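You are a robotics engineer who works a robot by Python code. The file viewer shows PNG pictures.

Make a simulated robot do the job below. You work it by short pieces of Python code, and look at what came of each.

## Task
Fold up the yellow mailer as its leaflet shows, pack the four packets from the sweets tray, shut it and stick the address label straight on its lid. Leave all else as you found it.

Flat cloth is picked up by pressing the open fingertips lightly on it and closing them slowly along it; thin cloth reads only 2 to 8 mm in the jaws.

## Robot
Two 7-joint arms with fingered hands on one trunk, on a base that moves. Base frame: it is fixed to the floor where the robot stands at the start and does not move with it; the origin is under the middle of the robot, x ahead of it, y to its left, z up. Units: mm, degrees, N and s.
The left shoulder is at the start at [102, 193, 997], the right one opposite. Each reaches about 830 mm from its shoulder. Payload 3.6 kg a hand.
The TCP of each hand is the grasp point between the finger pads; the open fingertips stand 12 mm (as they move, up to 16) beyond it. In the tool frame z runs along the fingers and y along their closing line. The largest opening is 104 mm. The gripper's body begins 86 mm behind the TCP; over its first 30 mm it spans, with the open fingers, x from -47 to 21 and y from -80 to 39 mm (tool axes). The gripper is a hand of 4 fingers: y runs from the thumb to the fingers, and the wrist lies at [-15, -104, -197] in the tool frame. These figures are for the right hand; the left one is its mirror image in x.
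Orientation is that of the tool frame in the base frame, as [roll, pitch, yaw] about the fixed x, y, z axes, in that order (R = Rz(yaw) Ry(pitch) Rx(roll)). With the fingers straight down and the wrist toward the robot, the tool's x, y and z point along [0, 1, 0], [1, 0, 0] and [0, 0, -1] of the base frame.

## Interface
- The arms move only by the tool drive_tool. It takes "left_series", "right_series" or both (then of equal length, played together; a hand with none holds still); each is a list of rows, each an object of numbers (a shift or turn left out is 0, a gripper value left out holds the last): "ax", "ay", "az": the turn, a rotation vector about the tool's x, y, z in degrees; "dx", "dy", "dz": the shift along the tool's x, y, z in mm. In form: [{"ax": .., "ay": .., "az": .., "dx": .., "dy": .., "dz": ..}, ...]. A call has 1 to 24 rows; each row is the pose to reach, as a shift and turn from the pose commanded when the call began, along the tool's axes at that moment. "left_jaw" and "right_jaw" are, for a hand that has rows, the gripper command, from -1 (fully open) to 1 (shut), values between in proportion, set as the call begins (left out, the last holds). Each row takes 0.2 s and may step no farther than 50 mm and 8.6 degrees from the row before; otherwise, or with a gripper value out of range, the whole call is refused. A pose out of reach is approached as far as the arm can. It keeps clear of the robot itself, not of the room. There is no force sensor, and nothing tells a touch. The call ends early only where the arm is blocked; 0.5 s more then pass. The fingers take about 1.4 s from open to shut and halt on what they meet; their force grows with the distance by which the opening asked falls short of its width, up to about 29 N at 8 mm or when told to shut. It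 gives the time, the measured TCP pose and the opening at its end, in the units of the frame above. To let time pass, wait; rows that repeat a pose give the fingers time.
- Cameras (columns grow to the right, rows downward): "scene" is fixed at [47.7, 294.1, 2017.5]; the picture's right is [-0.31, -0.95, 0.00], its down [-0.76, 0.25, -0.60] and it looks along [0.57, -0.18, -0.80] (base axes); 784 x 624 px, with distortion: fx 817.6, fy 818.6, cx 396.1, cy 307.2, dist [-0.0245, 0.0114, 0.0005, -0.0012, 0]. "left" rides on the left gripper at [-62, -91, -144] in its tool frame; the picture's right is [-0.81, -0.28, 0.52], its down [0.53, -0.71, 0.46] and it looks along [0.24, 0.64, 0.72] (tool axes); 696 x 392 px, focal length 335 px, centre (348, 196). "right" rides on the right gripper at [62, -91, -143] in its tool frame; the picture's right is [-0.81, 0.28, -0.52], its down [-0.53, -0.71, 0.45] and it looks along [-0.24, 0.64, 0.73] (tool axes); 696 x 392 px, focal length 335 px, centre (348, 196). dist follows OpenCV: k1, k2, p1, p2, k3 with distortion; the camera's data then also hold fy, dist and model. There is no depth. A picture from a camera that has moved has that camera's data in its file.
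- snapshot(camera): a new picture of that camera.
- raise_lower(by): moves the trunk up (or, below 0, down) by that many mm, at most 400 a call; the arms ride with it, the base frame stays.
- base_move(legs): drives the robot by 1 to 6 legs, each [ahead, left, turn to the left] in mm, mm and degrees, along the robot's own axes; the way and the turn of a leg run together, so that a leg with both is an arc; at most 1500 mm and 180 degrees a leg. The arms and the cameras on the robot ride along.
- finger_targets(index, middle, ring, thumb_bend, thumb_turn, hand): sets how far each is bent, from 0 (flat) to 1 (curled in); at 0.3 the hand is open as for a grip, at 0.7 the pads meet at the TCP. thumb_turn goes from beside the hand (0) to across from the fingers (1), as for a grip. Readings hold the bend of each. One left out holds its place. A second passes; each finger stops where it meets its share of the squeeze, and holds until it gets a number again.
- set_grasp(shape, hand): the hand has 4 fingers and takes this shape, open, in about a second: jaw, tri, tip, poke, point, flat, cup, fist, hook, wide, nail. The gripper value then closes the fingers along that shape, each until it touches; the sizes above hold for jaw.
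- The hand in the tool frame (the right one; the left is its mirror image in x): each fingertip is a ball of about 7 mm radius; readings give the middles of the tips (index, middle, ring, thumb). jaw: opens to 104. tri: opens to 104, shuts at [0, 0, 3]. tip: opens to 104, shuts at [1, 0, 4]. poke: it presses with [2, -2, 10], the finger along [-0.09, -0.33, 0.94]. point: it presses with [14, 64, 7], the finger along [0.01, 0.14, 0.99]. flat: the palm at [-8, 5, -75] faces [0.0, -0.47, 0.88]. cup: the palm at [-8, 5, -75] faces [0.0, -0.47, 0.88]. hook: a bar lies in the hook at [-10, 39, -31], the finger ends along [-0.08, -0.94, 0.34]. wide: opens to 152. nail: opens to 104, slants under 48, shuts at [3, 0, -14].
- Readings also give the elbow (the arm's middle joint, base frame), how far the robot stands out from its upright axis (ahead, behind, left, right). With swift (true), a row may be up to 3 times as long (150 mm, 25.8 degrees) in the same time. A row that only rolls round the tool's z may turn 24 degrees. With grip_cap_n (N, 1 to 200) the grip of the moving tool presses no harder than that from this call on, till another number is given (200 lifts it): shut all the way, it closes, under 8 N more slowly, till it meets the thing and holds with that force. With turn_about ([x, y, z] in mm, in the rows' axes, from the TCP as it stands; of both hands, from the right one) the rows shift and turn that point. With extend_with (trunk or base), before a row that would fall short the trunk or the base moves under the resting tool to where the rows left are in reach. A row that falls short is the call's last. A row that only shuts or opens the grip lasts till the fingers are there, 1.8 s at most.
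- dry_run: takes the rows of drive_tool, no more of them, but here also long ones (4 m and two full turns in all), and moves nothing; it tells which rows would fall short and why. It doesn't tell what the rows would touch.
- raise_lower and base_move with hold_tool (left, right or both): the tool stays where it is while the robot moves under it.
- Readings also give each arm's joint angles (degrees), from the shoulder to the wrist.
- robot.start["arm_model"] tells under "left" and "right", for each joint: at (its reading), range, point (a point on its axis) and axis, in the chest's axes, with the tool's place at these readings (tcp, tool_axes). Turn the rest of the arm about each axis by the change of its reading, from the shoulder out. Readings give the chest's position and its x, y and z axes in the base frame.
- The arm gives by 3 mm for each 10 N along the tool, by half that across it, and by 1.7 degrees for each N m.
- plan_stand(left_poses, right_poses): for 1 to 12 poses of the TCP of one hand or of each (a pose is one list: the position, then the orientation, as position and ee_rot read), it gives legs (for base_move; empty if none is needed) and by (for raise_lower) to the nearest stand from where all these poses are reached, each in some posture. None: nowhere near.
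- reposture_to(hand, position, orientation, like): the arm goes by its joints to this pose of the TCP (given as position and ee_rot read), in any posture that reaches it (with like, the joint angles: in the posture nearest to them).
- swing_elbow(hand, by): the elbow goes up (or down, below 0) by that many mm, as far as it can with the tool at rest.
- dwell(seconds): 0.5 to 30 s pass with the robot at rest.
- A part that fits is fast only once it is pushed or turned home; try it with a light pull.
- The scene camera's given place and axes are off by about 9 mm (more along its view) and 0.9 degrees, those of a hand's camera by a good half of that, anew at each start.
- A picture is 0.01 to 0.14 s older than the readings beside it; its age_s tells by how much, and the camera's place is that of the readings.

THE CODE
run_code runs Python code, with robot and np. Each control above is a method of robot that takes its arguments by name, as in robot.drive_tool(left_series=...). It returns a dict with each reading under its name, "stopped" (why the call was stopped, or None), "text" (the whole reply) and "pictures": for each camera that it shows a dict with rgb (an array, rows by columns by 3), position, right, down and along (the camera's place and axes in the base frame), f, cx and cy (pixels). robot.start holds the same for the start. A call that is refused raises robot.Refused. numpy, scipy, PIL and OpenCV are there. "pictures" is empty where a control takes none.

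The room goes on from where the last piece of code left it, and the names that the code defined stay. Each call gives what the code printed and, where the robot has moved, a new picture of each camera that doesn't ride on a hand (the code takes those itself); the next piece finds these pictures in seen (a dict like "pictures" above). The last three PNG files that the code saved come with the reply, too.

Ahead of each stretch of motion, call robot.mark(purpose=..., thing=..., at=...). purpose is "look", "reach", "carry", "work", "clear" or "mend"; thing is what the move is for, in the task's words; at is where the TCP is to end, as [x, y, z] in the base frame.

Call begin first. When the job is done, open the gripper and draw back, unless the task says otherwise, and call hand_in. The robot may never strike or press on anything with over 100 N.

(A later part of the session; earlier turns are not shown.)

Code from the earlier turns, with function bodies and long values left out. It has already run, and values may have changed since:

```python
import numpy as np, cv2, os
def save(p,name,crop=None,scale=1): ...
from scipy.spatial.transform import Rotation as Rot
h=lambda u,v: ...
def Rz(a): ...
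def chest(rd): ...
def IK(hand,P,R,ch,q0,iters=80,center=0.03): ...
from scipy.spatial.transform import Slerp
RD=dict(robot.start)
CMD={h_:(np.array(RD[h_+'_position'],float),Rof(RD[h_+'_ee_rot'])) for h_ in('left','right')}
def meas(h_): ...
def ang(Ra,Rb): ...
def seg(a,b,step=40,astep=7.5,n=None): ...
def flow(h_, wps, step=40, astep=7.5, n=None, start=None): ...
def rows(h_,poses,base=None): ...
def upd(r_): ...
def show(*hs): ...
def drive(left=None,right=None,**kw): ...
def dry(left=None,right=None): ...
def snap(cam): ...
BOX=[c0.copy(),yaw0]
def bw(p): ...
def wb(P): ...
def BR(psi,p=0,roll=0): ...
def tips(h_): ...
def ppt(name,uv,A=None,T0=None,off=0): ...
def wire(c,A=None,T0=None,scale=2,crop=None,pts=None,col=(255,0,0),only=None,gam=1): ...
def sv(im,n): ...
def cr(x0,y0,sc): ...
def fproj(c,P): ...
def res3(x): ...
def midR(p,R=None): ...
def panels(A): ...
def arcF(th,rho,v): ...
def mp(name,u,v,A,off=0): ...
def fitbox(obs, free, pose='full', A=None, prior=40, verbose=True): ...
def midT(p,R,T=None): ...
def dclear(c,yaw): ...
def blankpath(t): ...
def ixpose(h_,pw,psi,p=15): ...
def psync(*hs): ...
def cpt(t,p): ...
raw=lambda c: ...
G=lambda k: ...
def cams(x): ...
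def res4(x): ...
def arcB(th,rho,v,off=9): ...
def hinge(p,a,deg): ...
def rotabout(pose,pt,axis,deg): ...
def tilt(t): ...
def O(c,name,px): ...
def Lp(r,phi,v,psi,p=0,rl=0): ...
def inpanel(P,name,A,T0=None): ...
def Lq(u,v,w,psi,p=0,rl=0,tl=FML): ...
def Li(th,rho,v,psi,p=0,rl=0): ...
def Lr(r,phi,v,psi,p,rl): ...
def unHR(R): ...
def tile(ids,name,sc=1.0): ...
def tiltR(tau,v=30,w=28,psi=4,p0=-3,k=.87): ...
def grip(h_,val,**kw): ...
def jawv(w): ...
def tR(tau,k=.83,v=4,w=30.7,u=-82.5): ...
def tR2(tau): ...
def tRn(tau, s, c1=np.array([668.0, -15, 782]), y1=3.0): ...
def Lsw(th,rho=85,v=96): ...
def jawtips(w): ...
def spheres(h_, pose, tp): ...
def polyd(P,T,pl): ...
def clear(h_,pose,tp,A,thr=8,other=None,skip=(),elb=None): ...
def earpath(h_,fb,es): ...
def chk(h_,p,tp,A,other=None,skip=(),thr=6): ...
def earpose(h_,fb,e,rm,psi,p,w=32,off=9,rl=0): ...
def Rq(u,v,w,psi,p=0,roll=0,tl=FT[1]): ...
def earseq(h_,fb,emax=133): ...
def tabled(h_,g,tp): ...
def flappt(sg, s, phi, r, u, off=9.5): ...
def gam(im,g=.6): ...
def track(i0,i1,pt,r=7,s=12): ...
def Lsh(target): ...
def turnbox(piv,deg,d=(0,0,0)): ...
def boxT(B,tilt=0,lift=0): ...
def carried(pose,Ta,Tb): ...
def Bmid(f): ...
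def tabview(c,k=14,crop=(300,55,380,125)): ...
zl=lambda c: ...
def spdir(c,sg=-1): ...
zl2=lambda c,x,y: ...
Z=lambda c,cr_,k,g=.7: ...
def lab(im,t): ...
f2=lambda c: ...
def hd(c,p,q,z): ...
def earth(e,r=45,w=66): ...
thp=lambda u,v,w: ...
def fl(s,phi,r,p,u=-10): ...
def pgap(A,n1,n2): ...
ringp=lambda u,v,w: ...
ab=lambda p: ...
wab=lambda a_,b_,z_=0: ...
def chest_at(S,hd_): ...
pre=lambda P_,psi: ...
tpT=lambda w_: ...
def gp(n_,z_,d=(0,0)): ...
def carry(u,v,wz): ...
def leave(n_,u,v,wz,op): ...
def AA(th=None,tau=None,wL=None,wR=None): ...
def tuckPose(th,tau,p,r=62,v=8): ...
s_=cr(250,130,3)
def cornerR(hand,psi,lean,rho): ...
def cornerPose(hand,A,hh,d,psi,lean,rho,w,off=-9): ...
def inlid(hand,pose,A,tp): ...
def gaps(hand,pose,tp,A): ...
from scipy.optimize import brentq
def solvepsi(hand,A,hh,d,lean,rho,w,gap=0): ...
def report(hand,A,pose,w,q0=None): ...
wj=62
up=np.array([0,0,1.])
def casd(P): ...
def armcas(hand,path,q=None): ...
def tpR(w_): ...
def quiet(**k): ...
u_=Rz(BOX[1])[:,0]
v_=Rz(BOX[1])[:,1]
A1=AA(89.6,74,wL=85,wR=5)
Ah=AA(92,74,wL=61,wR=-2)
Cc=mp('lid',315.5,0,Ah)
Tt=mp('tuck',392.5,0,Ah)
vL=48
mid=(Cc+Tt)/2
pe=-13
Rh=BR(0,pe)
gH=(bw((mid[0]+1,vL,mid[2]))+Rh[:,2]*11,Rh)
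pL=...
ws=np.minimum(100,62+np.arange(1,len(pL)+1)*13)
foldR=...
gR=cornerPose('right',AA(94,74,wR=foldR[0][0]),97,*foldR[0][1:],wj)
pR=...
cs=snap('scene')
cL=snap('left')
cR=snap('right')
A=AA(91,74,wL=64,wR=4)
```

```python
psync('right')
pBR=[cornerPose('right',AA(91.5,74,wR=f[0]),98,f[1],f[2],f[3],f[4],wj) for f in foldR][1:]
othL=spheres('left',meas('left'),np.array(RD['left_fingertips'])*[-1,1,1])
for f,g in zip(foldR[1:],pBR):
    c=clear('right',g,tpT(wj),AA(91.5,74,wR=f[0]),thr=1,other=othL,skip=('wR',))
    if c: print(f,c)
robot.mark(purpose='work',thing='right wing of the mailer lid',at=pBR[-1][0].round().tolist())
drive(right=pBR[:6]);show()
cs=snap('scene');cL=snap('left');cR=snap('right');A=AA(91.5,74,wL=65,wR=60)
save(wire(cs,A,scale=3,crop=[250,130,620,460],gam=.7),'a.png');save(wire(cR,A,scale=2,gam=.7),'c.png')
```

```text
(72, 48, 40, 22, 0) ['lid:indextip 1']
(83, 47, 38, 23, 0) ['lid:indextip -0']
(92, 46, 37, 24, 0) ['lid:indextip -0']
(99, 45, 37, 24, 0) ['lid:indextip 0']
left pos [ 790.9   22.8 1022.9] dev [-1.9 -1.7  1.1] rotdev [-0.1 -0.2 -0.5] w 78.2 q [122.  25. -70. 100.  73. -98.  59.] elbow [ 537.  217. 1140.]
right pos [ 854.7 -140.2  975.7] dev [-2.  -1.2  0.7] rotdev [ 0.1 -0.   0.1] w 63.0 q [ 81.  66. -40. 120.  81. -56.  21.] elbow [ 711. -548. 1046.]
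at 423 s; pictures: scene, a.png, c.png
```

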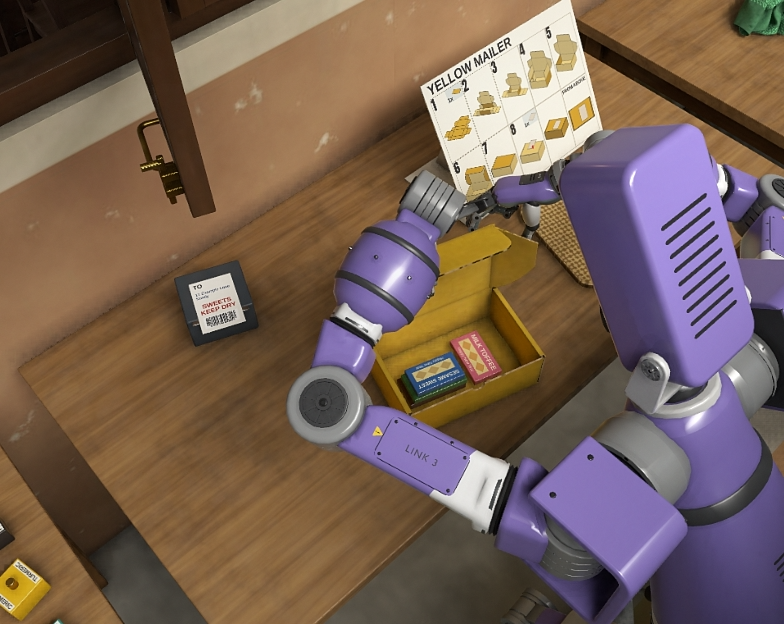

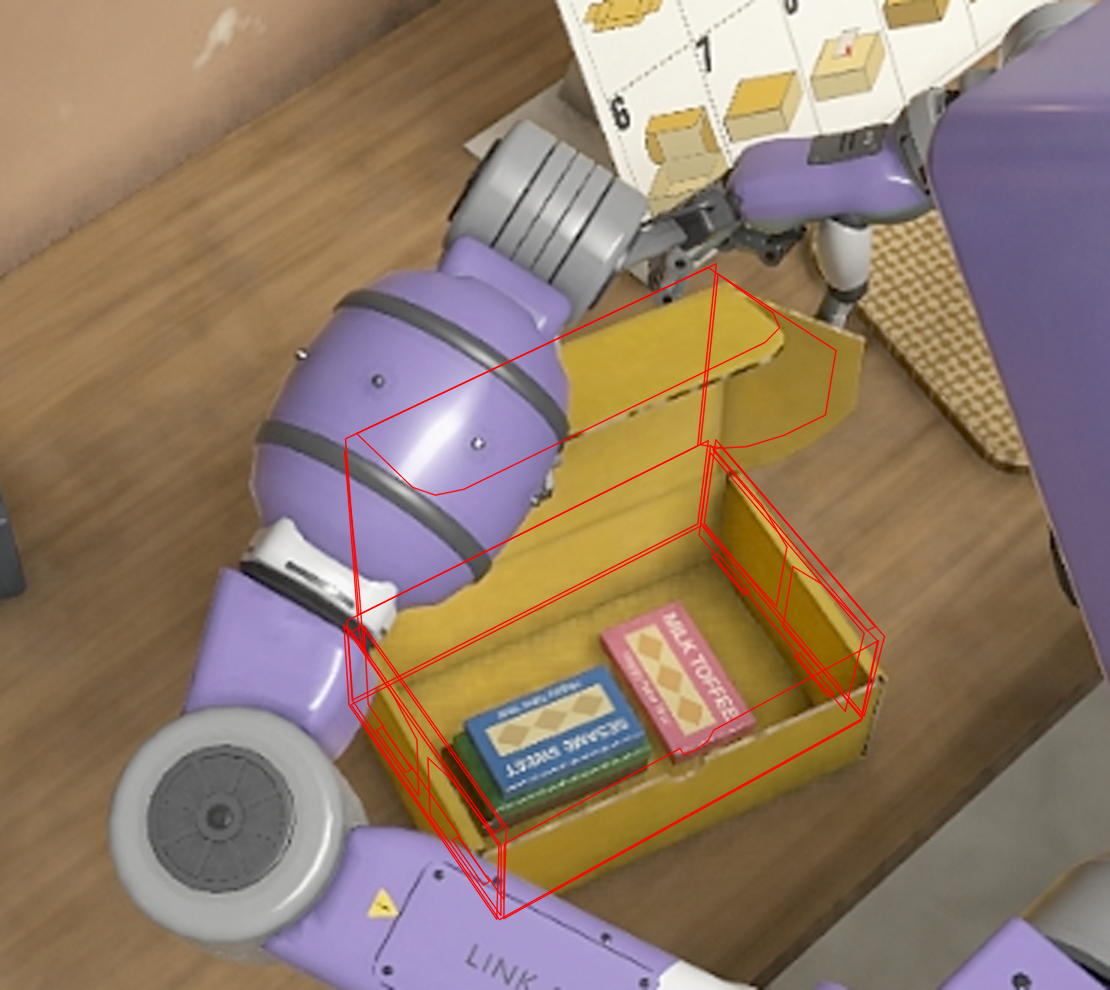

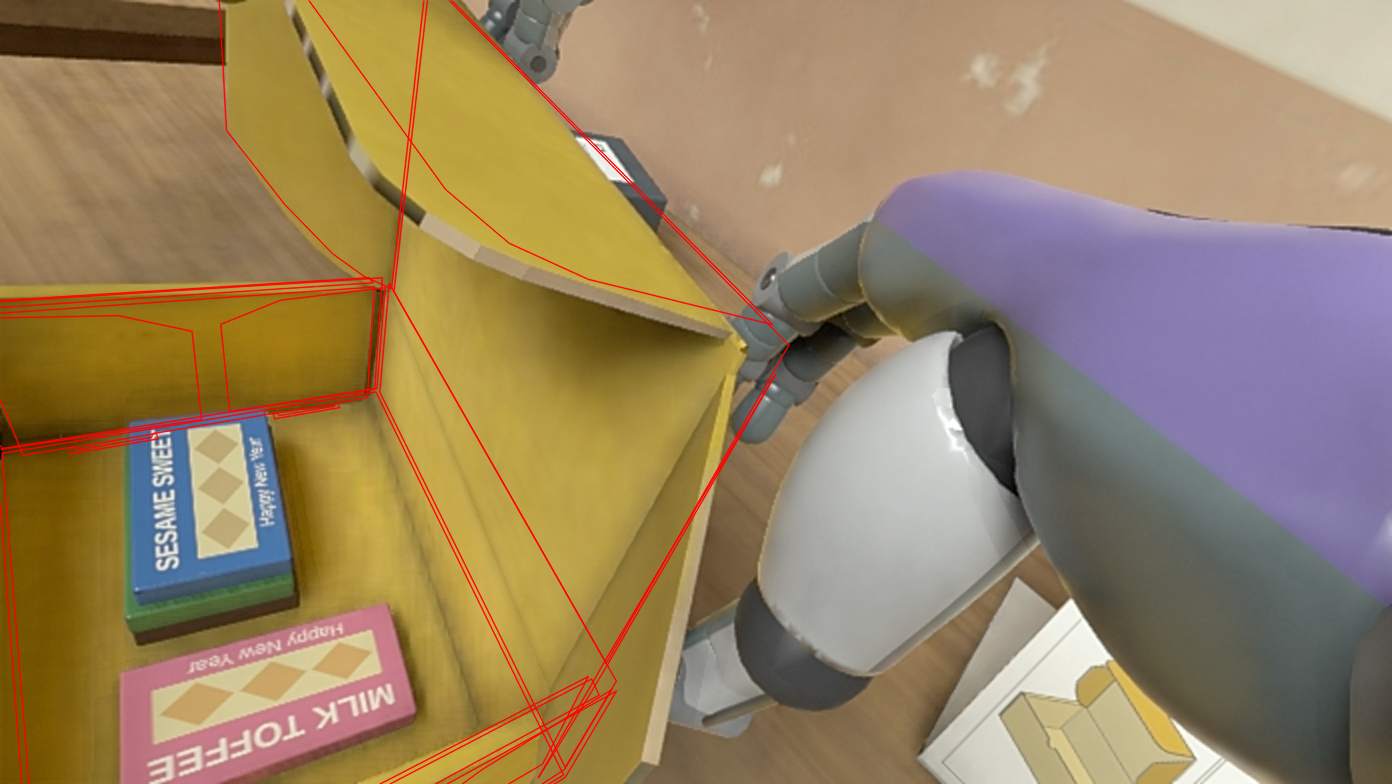

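```python
BOX[0]=np.array([740,-30,781.5]);BOX[1]=8
obs=[(cs,'F',(-162,122),s_(482,855)),(cs,'F',(-162,-122),s_(877,683)),(cs,'F',(-162,11),s_(668,770)),(cs,'F',(-162,-11),s_(703,755)),(cs,'wR',(283.5,-186),s_(863,341)),(cs,'wR',(230,-186),s_(855,408)),(cs,'sR',(81,-206.5),s_(735,471)),(cs,'lid',(315.5,-114.5),s_(728,282)),
(cR,'lid',(315.5,-114.5),h(740,350)),(cR,'tuck',(315.5,-108.5),h(724,340)),(cR,'base',(81.3,117),h(368,401)),(cR,'wR',(283.5,-186),h(642,762)),(cR,'wL',(230,186),h(227,130)),(cR,'tuck',(392.5,-90),h(349,152))]
a,T0,yaw=fitbox(obs,['lid','wL','wR','tuck'],pose='flat',A=AA(93,74,wL=65,wR=40))
save(wire(cs,a,T0,scale=3,crop=[250,130,620,460],gam=.7),'a.png');save(wire(cL,a,T0,scale=2,gam=.7),'b.png');save(wire(cR,a,T0,scale=2,gam=.7),'c.png')
nn=np.array([.9086,.4175]);print([round((T0[0]+T0[1]@np.array([x,y,0]))[:2]@nn-496.9) for x,y in((-84,-127),(-84,127))]);print(RD['left_fingertips'],RD['right_fingertips'])
```

```text
pos [741.1 -29.2 781.2] roll,pitch [0.  0.1] yaw 8.01 {'lid': (-3.0, 0.4), 'wL': (72.7, 2.0), 'wR': (37.3, 0.4), 'tuck': (73.5, 0.6)}
res [0.4 1.5 1.4 1.2 0.6 0.  1.7 2.2 4.5 1.8 4.4 1.  0.5 0.1]
[47, 120]
[[-5.9, 47.5, 5.2], [10.9, 48.1, 4.2], [27.9, 48.4, 0.0], [1.0, -40.8, 2.8]] [[9.2, 37.6, 3.8], [-8.8, 38.4, 3.9], [-24.8, -6.5, -55.6], [-3.0, -39.4, 3.1]]
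at 423 s; pictures: a.png, b.png, c.png
```

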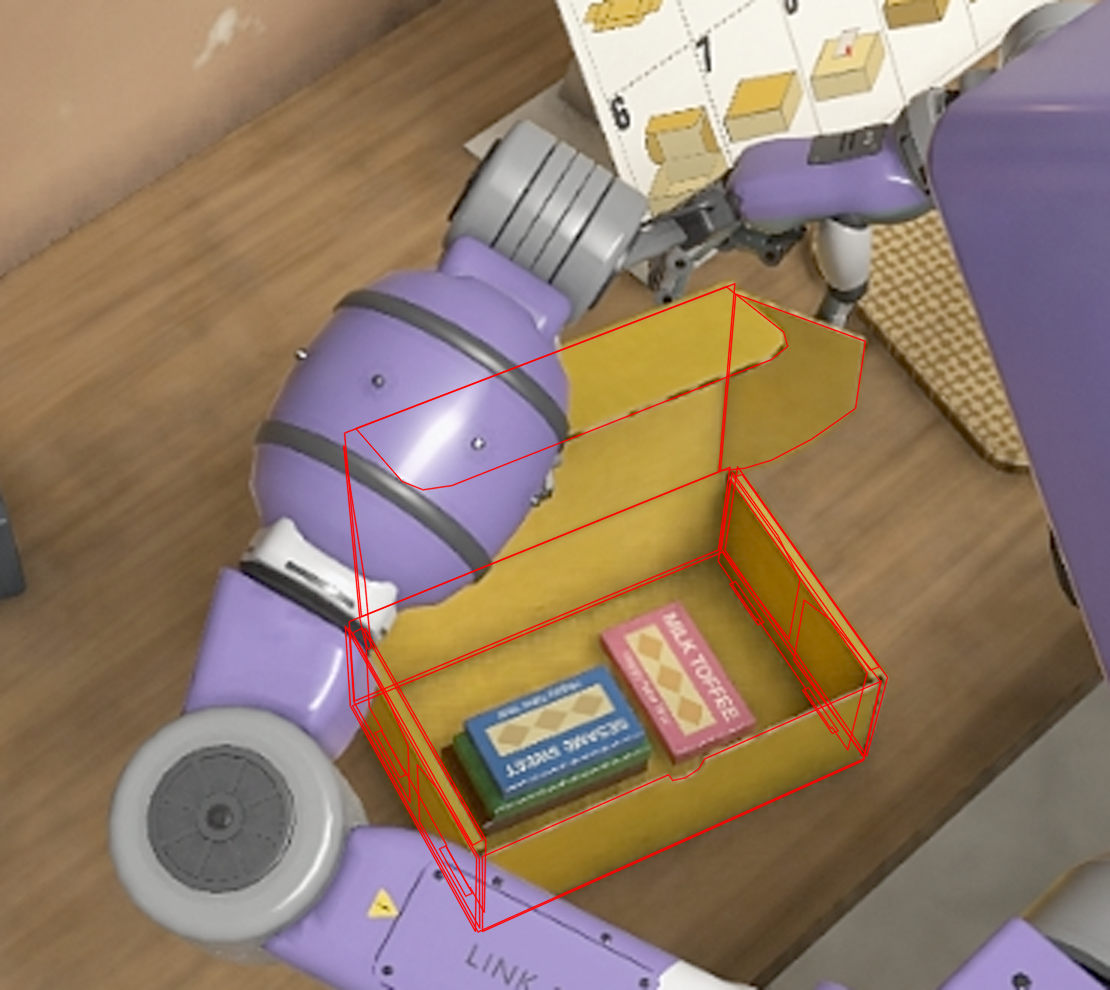

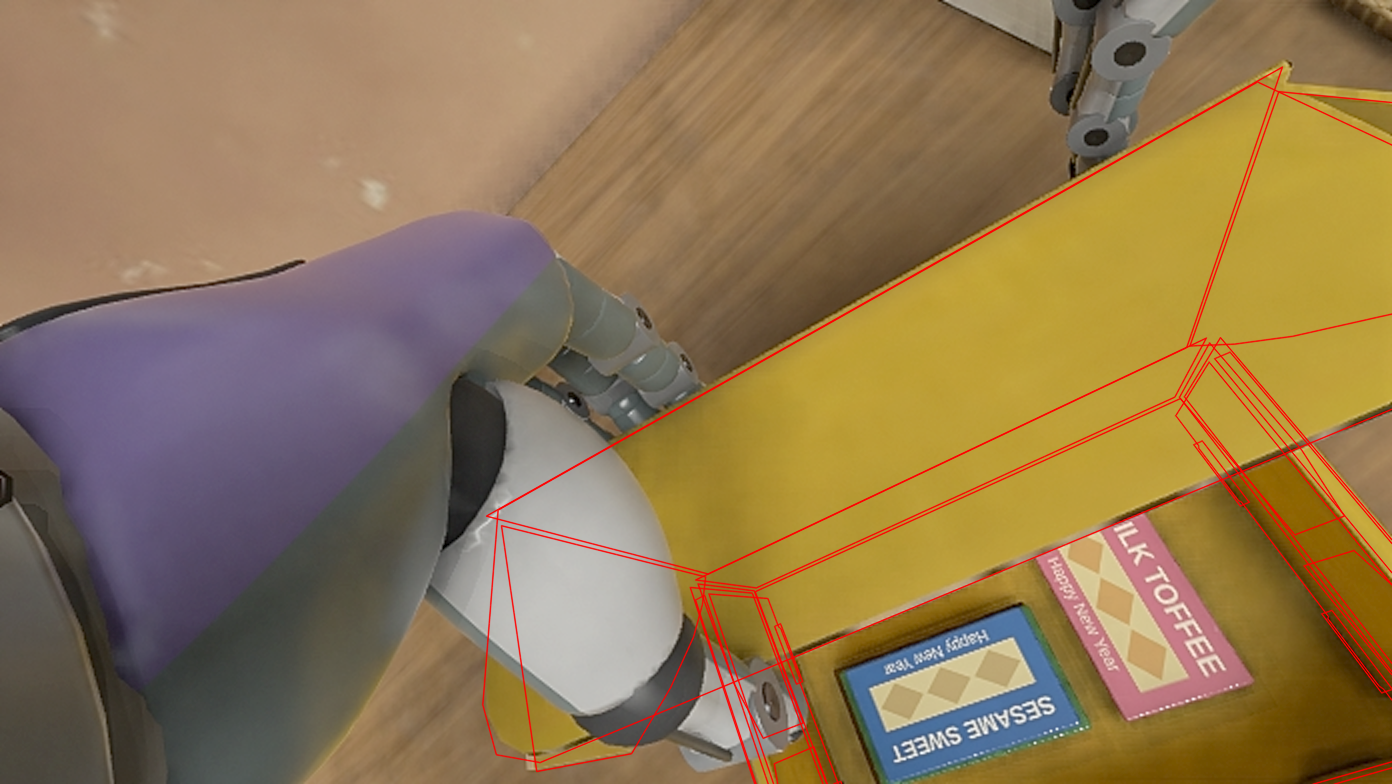

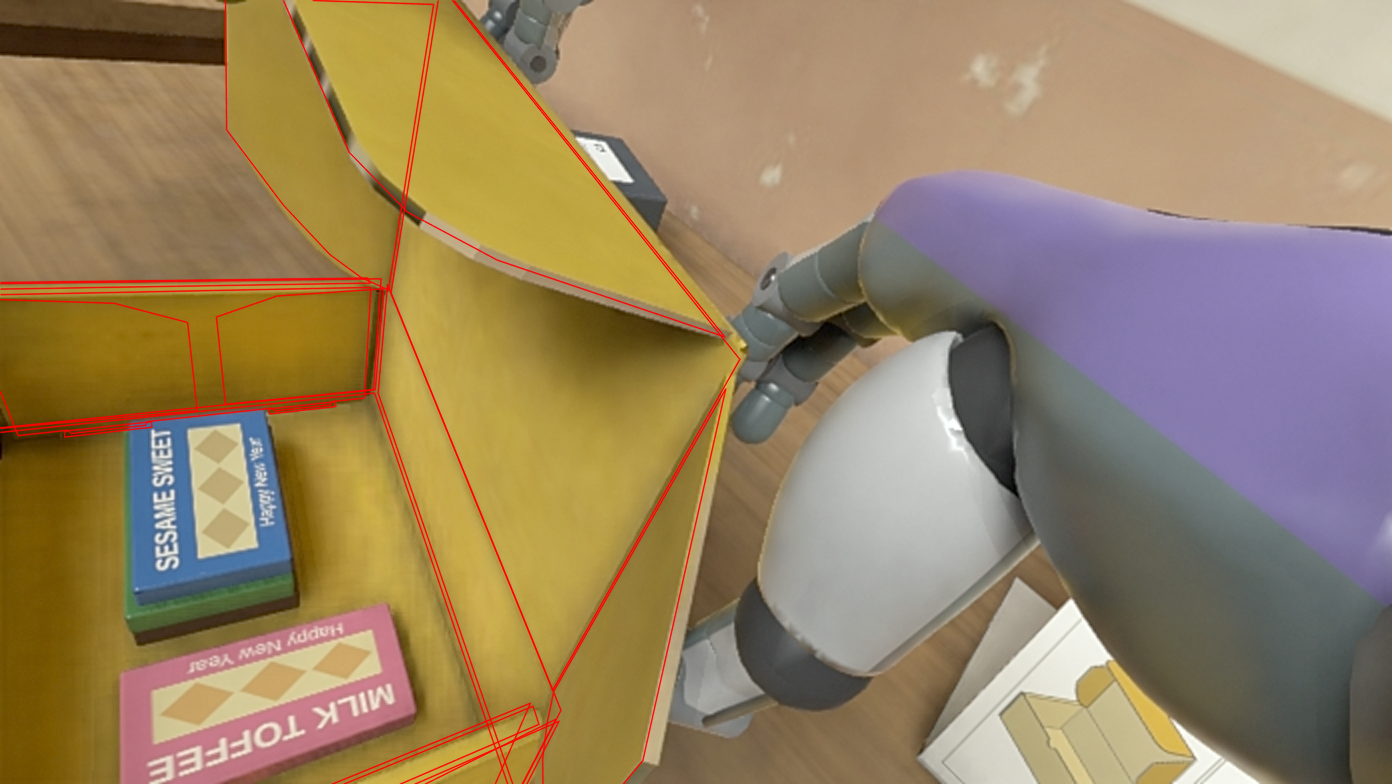

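```python
BOX[0]=np.array([741.1,-29.2,781.5]);BOX[1]=8.0;u_=Rz(BOX[1])[:,0];v_=Rz(BOX[1])[:,1]
ch=chest(RD)
for h_ in('left','right'):
    q,e,pts=IK(h_,*meas(h_),ch,RD[h_+'_joint angles']);print(h_,'shoulder',np.round(wb(pts[1])))
for hand in('left','right'):
    q=[95,52,-56,108,82,-52,19] if hand=='left' else RD['right_joint angles']
    for th in(92,70,55,45,36):
        A=AA(th,73,wL=98,wR=98);rho=.45*(88-th);hh=100+ (86-th)*.2;ps=solvepsi(hand,A,hh,44,24,rho,wj);print(hand,th,np.round(ps),end='')
        q=report(hand,A,cornerPose(hand,A,hh,44,ps,24,rho,wj),wj,q)
for v in(0,-30):
  for psi in(0,15):
    g=(bw((-40,v,135)),BR(psi,10));q,e,pts=IK('right',*g,ch,[80,50,-50,130,60,-60,40]);print(v,psi,np.round(q),round(e,1))
print(np.round(inlid('right',meas('right'),AA(93.5),np.array(RD['right_fingertips']))).tolist())
```

```text
left shoulder [-416.   86.  343.]
right shoulder [-302. -282.  343.]
left 92 39.0  tcp [ 72.  98. 195.] idx [120. -45.  -9.] thumb w 184  lid:indextip 4 tuck:index 7 wL:thumb 5 | q [ 93.  40. -47.  94.  97. -67.  -8.] e 0.0
left 70 43.0  tcp [ 32.  97. 182.] idx [114. -48.  -9.] thumb w 165  lid:indextip 5 wL:thumb 5 | q [ 79.  47. -37. 108.  95. -61. -16.] e 0.0
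left 55 44.0  tcp [  9.  96. 165.] idx [110. -49.  -9.] thumb w 145  lid:indextip 6 wL:thumb 5 | q [ 67.  49. -29. 116.  93. -56. -22.] e 0.0
left 45 45.0  tcp [ -4.  96. 150.] idx [107. -49.  -9.] thumb w 128  lid:indextip 7 wL:thumb 5 | q [ 57.  48. -23. 119.  91. -54. -28.] e 0.0
left 36 44.0  tcp [-12.  96. 135.] idx [103. -49.  -9.] thumb w 112  lid:middletip 7 wL:thumb 4 | q [ 49.  46. -18. 121.  90. -52. -34.] e 0.0
right 92 39.0  tcp [ 72. -98. 195.] idx [120. -45.  -9.] thumb w 184  lid:indextip 4 tuck:index 7 wR:thumb 5 | q [ 83.  66. -46. 130.  67. -54.  45.] e 0.0
right 70 43.0  tcp [ 32. -97. 182.] idx [114. -48.  -9.] thumb w 165  lid:indextip 5 wR:thumb 5 | q [ 76.  72. -46. 142.  48. -48.  52.] e 0.0
right 55 44.0  tcp [  9. -96. 165.] idx [110. -49.  -9.] thumb w 145  lid:indextip 6 wR:thumb 5 | q [ 66.  73. -46. 144.  30. -46.  57.] e 42.6
right 45 45.0  tcp [ -4. -96. 150.] idx [107. -49.  -9.] thumb w 128  lid:indextip 7 wR:thumb 5 | q [ 56.  74. -44. 144.  16. -45.  60.] e 71.7
right 36 44.0  tcp [-12. -96. 135.] idx [103. -49.  -9.] thumb w 112  lid:middletip 7 wR:thumb 4 | q [ 46.  72. -42. 144.   3. -45.  62.] e 84.7
0 0 [ 137.   11. -109.  132.   60. -104.  138.] 0.0
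0 15 [ 130.   20. -104.  138.   46. -101.  121.] 0.0
-30 0 [ 136.   16. -109.  138.   58. -105.  139.] 0.0
-30 15 [ 129.   26. -104.  144.   44. -102.  120.] 0.0
[[120.0, -24.0, -24.0], [116.0, -13.0, -38.0], [156.0, 49.0, -20.0], [97.0, 38.0, 18.0]]
at 423 s; pictures: none, as the robot has not moved
```

```python
def solvepsi2(hand,A,hh,d,lean,rho,w,gap=0,tp=None):
    tp=tp if tp is not None else jawtips(w)
    f=lambda ps:inlid(hand,cornerPose(hand,A,hh,d,ps,lean,rho,w),A,tp)[:(2 if hand=='right' else 3),2].max()+9+gap
    pss=np.arange(10,125,5.);fs=np.array([f(p) for p in pss]);i=np.where((fs[:-1]<0)&(fs[1:]>=0))[0]
    return brentq(f,pss[i[0]],pss[i[0]+1]) if len(i) else np.nan
shR=IK('right',*meas('right'),ch,RD['right_joint angles'])[2][1]
for w in(62,80):
 for th in(70,55,40):
  for lean,rho in((24,0),(35,0),(45,0),(35,-10)):
    A=AA(th,73,wL=98,wR=98);hh=100+(86-th)*.2;ps=solvepsi2('right',A,hh,44,lean,rho,w,tp=tpT(w))
    if not np.isfinite(ps): print(w,th,lean,rho,'none');continue
    g=cornerPose('right',A,hh,44,ps,lean,rho,w);wr=g[0]+g[1]@np.array([-15,-104,-197.])
    q,e,pts=IK('right',*g,ch,RD['right_joint angles'])
    print(w,th,lean,rho,'psi',round(ps),'dist',round(np.linalg.norm(wr-shR)),'idx',np.round(inlid('right',g,A,tpT(w))[0]),clear('right',g,tpT(w),A,thr=3,skip=()),np.round(q),round(e,1))
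print(RD['trunk travel left (down, up)'],RD['stands out'])
```

```text
62 70 24 0 psi 44 dist 273 idx [107. -50.  -9.] ['lid:indextip 0', 'wR:thumb -0'] [ 76.  69. -44. 137.  61. -50.  47.] 0.0
62 70 35 0 psi 48 dist 279 idx [120. -48.  -9.] ['lid:indextip -0', 'wR:thumb -0'] [ 63.  75. -37. 136.  64. -30.  40.] 0.0
62 70 45 0 psi 51 dist 290 idx [131. -43.  -9.] ['lid:indextip -0', 'wR:thumb -0'] [ 57.  80. -39. 134.  76. -10.  25.] 0.0
62 70 35 -10 psi 51 dist 304 idx [113. -49.  -9.] ['lid:indextip 0', 'wR:thumb -0'] [ 65.  72. -37. 131.  81. -35.  29.] 0.0
62 55 24 0 psi 42 dist 254 idx [ 95. -49.  -9.] ['lid:indextip -0', 'wR:thumb -0'] [ 71.  70. -44. 142.  53. -50.  52.] 0.0
62 55 35 0 psi 51 dist 268 idx [112. -50.  -9.] ['lid:indextip 0', 'wR:thumb -0'] [ 58.  77. -38. 139.  59. -25.  39.] 0.0
62 55 45 0 psi 59 dist 286 idx [127. -46.  -9.] ['lid:indextip 0', 'wR:thumb -0'] [ 33.  73. -17. 135.  95. -15.  -6.] 0.0
62 55 35 -10 psi 52 dist 289 idx [102. -50.  -9.] ['lid:indextip 0', 'wR:thumb -0'] [ 61.  75. -39. 134.  77. -30.  31.] 0.0
62 40 24 0 none
62 40 35 0 psi 50 dist 260 idx [ 99. -49.  -9.] ['lid:indextip 0', 'wR:thumb -0'] [ 50.  77. -37. 140.  48. -23.  46.] 0.0
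62 40 45 0 psi 65 dist 290 idx [123. -49.  -9.] ['lid:indextip 0', 'wR:thumb -0'] [ 22.  53.  -2. 134.  95. -34. -22.] 0.0
62 40 35 -10 none
80 70 24 0 psi 56 dist 291 idx [118. -72.  -9.] ['lid:indextip 0', 'wR:thumb -0'] [ 76.  67. -43. 134.  71. -47.  28.] 0.0
80 70 35 0 psi 60 dist 296 idx [135. -67.  -9.] ['lid:indextip -0', 'wR:thumb -0'] [ 64.  72. -36. 133.  82. -29.  13.] 0.0
80 70 45 0 psi 63 dist 306 idx [149. -59.  -9.] ['lid:indextip -0', 'wR:thumb -0'] [ 39.  60. -10. 130.  96. -32.  -9.] 0.0
80 70 35 -10 psi 64 dist 323 idx [129. -69.  -9.] ['lid:indextip -0', 'wR:thumb -0'] [ 59.  65. -27. 127.  94. -41.   5.] 0.0
80 55 24 0 psi 58 dist 275 idx [108. -74.  -9.] ['lid:indextip 0', 'wR:thumb -0'] [ 71.  69. -43. 137.  66. -43.  28.] 0.0
80 55 35 0 psi 66 dist 286 idx [129. -70.  -9.] ['lid:indextip 0', 'wR:thumb -0'] [ 59.  74. -37. 135.  85. -24.   3.] 0.0
80 55 45 0 psi 72 dist 301 idx [147. -63.  -9.] ['lid:indextip -0', 'wR:thumb -0'] [ 32.  49.  -1. 131.  98. -44. -25.] 0.0
80 55 35 -10 psi 69 dist 312 idx [124. -72.  -9.] ['lid:indextip 0', 'wR:thumb -0'] [ 52.  64. -24. 129.  96. -39.  -4.] 0.0
80 40 24 0 psi 56 dist 263 idx [ 94. -72.  -9.] ['lid:indextip 0', 'wR:thumb -0'] [ 66.  69. -44. 140.  57. -41.  34.] 0.0
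80 40 35 0 psi 71 dist 284 idx [124. -72.  -9.] ['lid:indextip -0', 'wR:thumb -0'] [ 54.  74. -38. 135.  89. -21.  -9.] 0.0
80 40 45 0 psi 81 dist 306 idx [147. -64.  -9.] ['lid:indextip -0', 'wR:thumb -0'] [ 28.  40.   2. 130. 101. -53. -40.] 0.0
80 40 35 -10 psi 73 dist 309 idx [118. -73.  -9.] ['lid:indextip 0', 'wR:thumb -0'] [ 45.  63. -22. 130.  97. -38. -13.] 0.0
[-358.0, 178.0] [598.0, 271.0, 366.0, 546.0]
at 423 s; pictures: none, as the robot has not moved
```

```python
psync();L0=CMD['left'];pL=[];pR=[]
st=[(45,49,41,21,-1),(54,49,40,22,-1),(63,48,39,23,0),(71,48,38,24,0),(79,47,37,24,0)]
for i,f in enumerate(st):
    k=(i+1)/len(st);BOX[1]=8+9*k
    pL.append(rotabout(L0,BOX[0],[0,0,1],10*k));pR.append(cornerPose('right',AA(93.5,74,wR=f[0]),98,f[1],f[2]-2,f[3],f[4],wj))
    print(np.round(wb(pR[-1][0])),np.round(inlid('right',pR[-1],AA(93.5),tpT(wj))[[0,3]]).tolist(),clear('right',pR[-1],tpT(wj),AA(93.5,74,wR=f[0]),thr=3,skip=('wR',),other=spheres('left',pL[-1],jawtips(78))))
print(np.round(np.diff([CMD['right'][0]]+[g[0] for g in pR],axis=0)))
t=dry(left=pL,right=pR)
if 'every row' in t:
    drive(left=pL,right=pR,left_jaw=1.0,grip_cap_n=14);show()
    cs=snap('scene');cL=snap('left');cR=snap('right');A=AA(93.5,74,wL=70,wR=79)
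    save(wire(cs,A,scale=3,crop=[250,130,620,460],gam=.7),'a.png');save(wire(cL,A,scale=2,gam=.7),'b.png');save(wire(cR,A,scale=2,gam=.7),'c.png')
```

```text
[  92. -136.  194.] [[119.0, -10.0, -26.0], [98.0, 42.0, 29.0]] []
[  86. -132.  194.] [[119.0, -13.0, -20.0], [98.0, 37.0, 35.0]] []
[  82. -126.  195.] [[121.0, -18.0, -16.0], [98.0, 31.0, 39.0]] []
[  79. -121.  196.] [[121.0, -22.0, -13.0], [98.0, 25.0, 43.0]] []
[  77. -116.  196.] [[121.0, -28.0, -12.0], [98.0, 19.0, 46.0]] []
[[ 0. -7. -0.]
 [-3.  6.  1.]
 [-2.  8.  1.]
 [-2.  7.  0.]
 [-0.  8. -0.]]
every row is in reach
left fingertips at the last pose, as now bent (base frame): [[825.0, 44.0, 1006.0], [820.0, 60.0, 1007.0], [814.0, 76.0, 1010.0], [744.0, 17.0, 1028.0]]
right fingertips at the last pose, as now bent (base frame): [[865.0, -82.0, 985.0], [878.0, -92.0, 979.0], [869.0, -158.0, 1018.0], [824.0, -147.0, 964.0]]
left pos [ 782.1   32.7 1021.1] dev [ 1.   2.  -1.8] rotdev [-0.3 -0.  -0.8] w 69.6 q [ 122.   26.  -70.  103.   72. -101.   69.] elbow [ 536.  221. 1141.]
right pos [ 847.4 -118.   977. ] dev [-1.  -0.6 -0. ] rotdev [ 0.  -0.2 -0. ] w 62.2 q [ 81.  63. -42. 122.  76. -55.  31.] elbow [ 717. -538. 1043.]
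at 424 s; pictures: scene, a.png, b.png, c.png
```

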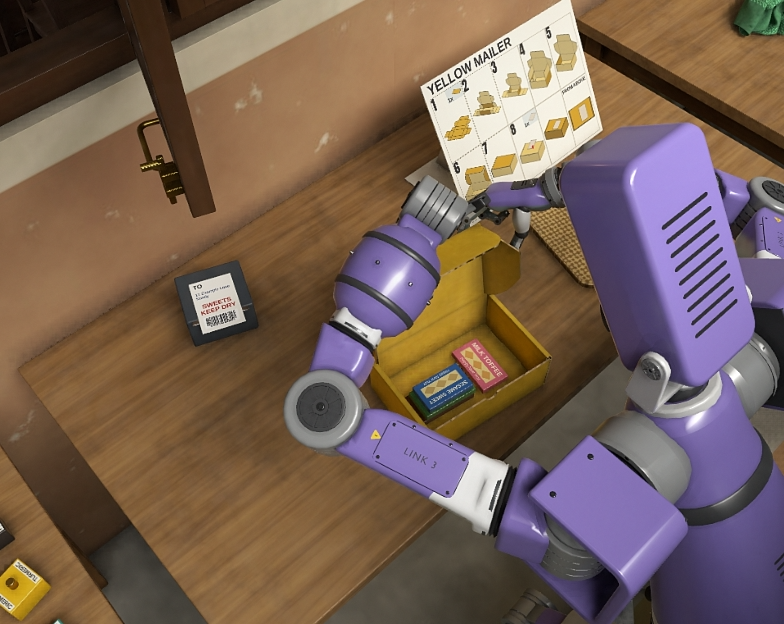

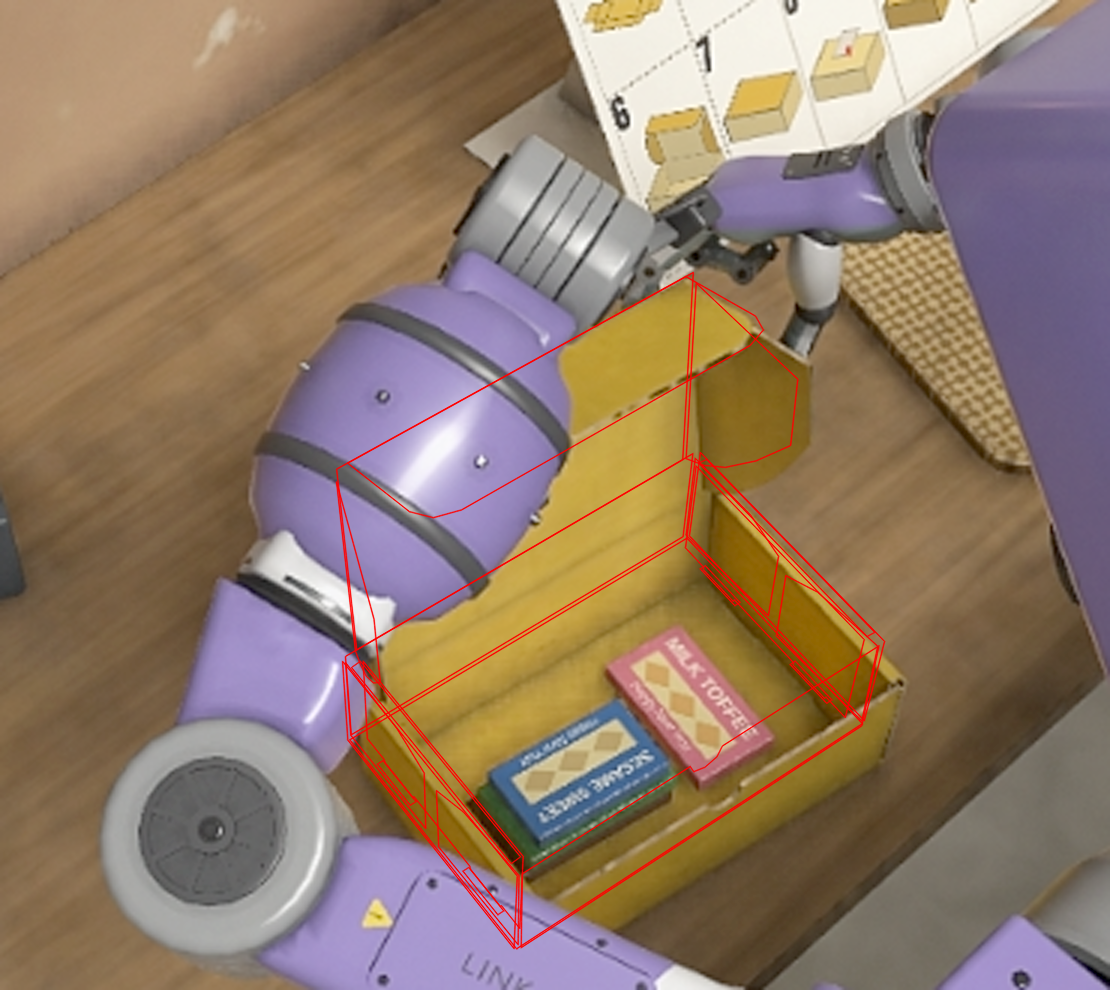

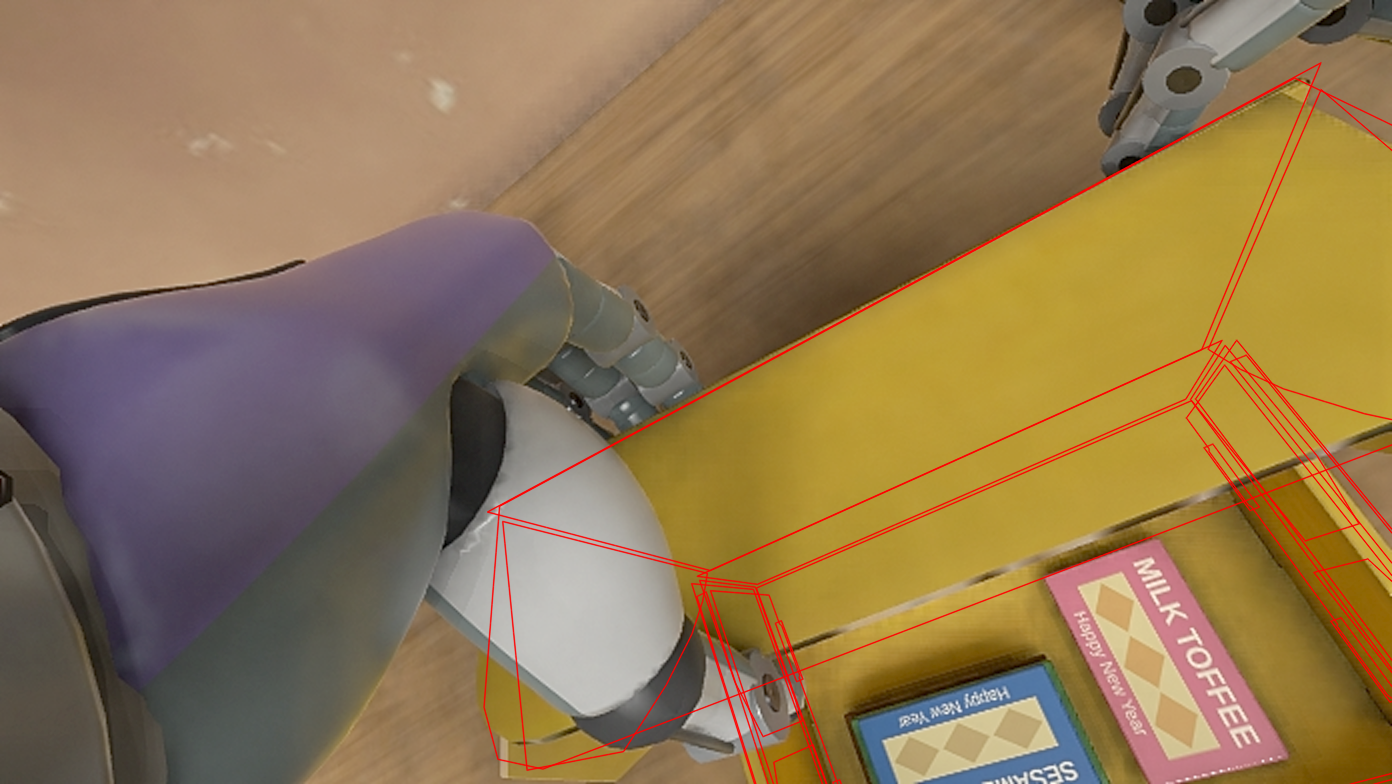

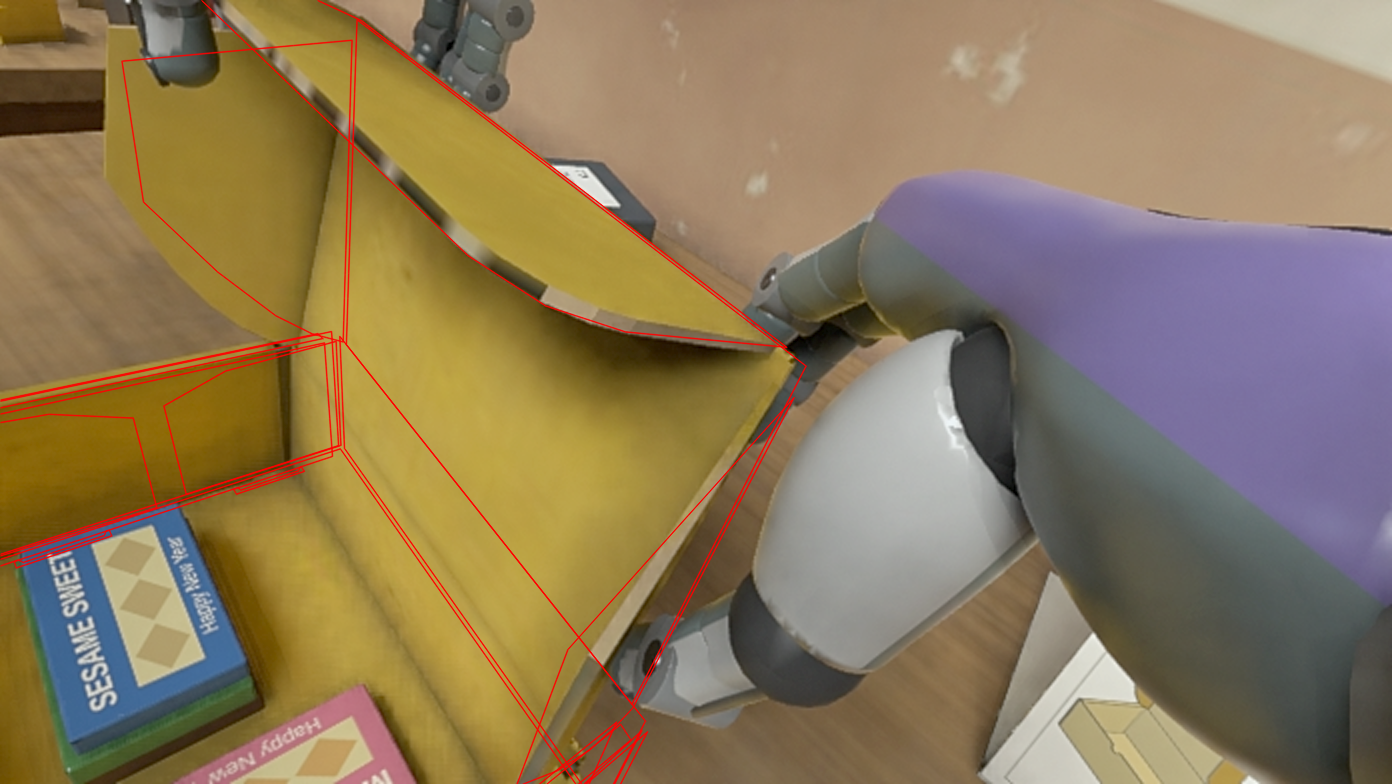

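```python
BOX[0]=np.array([714,-36,781.5]);BOX[1]=17
obs=[(cs,'F',(-162,-122),s_(897,686)),(cs,'F',(-162,11),s_(712,816)),(cs,'F',(-162,-11),s_(744,796)),(cs,'wR',(283.5,-186),s_(810,367)),(cs,'wR',(230,-186),s_(809,442)),(cs,'sR',(81,-206.5),s_(717,488)),(cs,'lid',(315.5,-114.5),s_(687,277)),(cs,'sL',(81,206.5),s_(367,708)),
(cR,'lid',(315.5,-114.5),h(790,360)),(cR,'tuck',(315.5,-108.5),h(775,351)),(cR,'base',(81.3,117),h(286,466)),(cR,'wL',(283.5,186),h(107,27)),(cR,'wL',(230,186),h(105,176)),(cR,'tuck',(392.5,-90),h(448,223)),
(cL,'wL',(283.5,186),h(508,778)),(cL,'lid',(315.5,-114.5),h(1308,82))]
a,T0,yaw=fitbox(obs,['lid','wL','wR','tuck'],pose='flat',A=AA(103,74,wL=70,wR=75))
save(wire(cs,a,T0,scale=3,crop=[250,150,620,480],gam=.7),'a.png');save(wire(cL,a,T0,scale=2,gam=.7),'b.png');save(wire(cR,a,T0,scale=2,gam=.7),'c.png')
print([round((T0[0]+T0[1]@np.array([x,y,0]))[:2]@nn-496.9) for x,y in((-84,-127),(-84,127))]);print(RD['left_fingertips'],RD['right_fingertips'])
```

```text
pos [712.8 -31.8 783.9] roll,pitch [-0.2 -0. ] yaw 15.4 {'lid': (-14.0, 0.4), 'wL': (76.6, 1.0), 'wR': (72.5, 1.4), 'tuck': (81.8, 0.6)}
res [2.9 2.7 2.7 0.3 1.8 4.1 1.3 5.5 3.6 3.3 5.6 1.6 3.2 2.7 1.2 1. ]
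[34, 75]
[[-6.2, 44.2, 3.8], [10.6, 46.9, 4.6], [27.9, 47.6, -0.2], [-0.1, -37.1, 3.3]] [[9.2, 37.6, 3.8], [-8.8, 38.4, 3.9], [-24.8, -6.5, -55.6], [1.6, -39.3, 3.4]]
at 424 s; pictures: a.png, b.png, c.png
```

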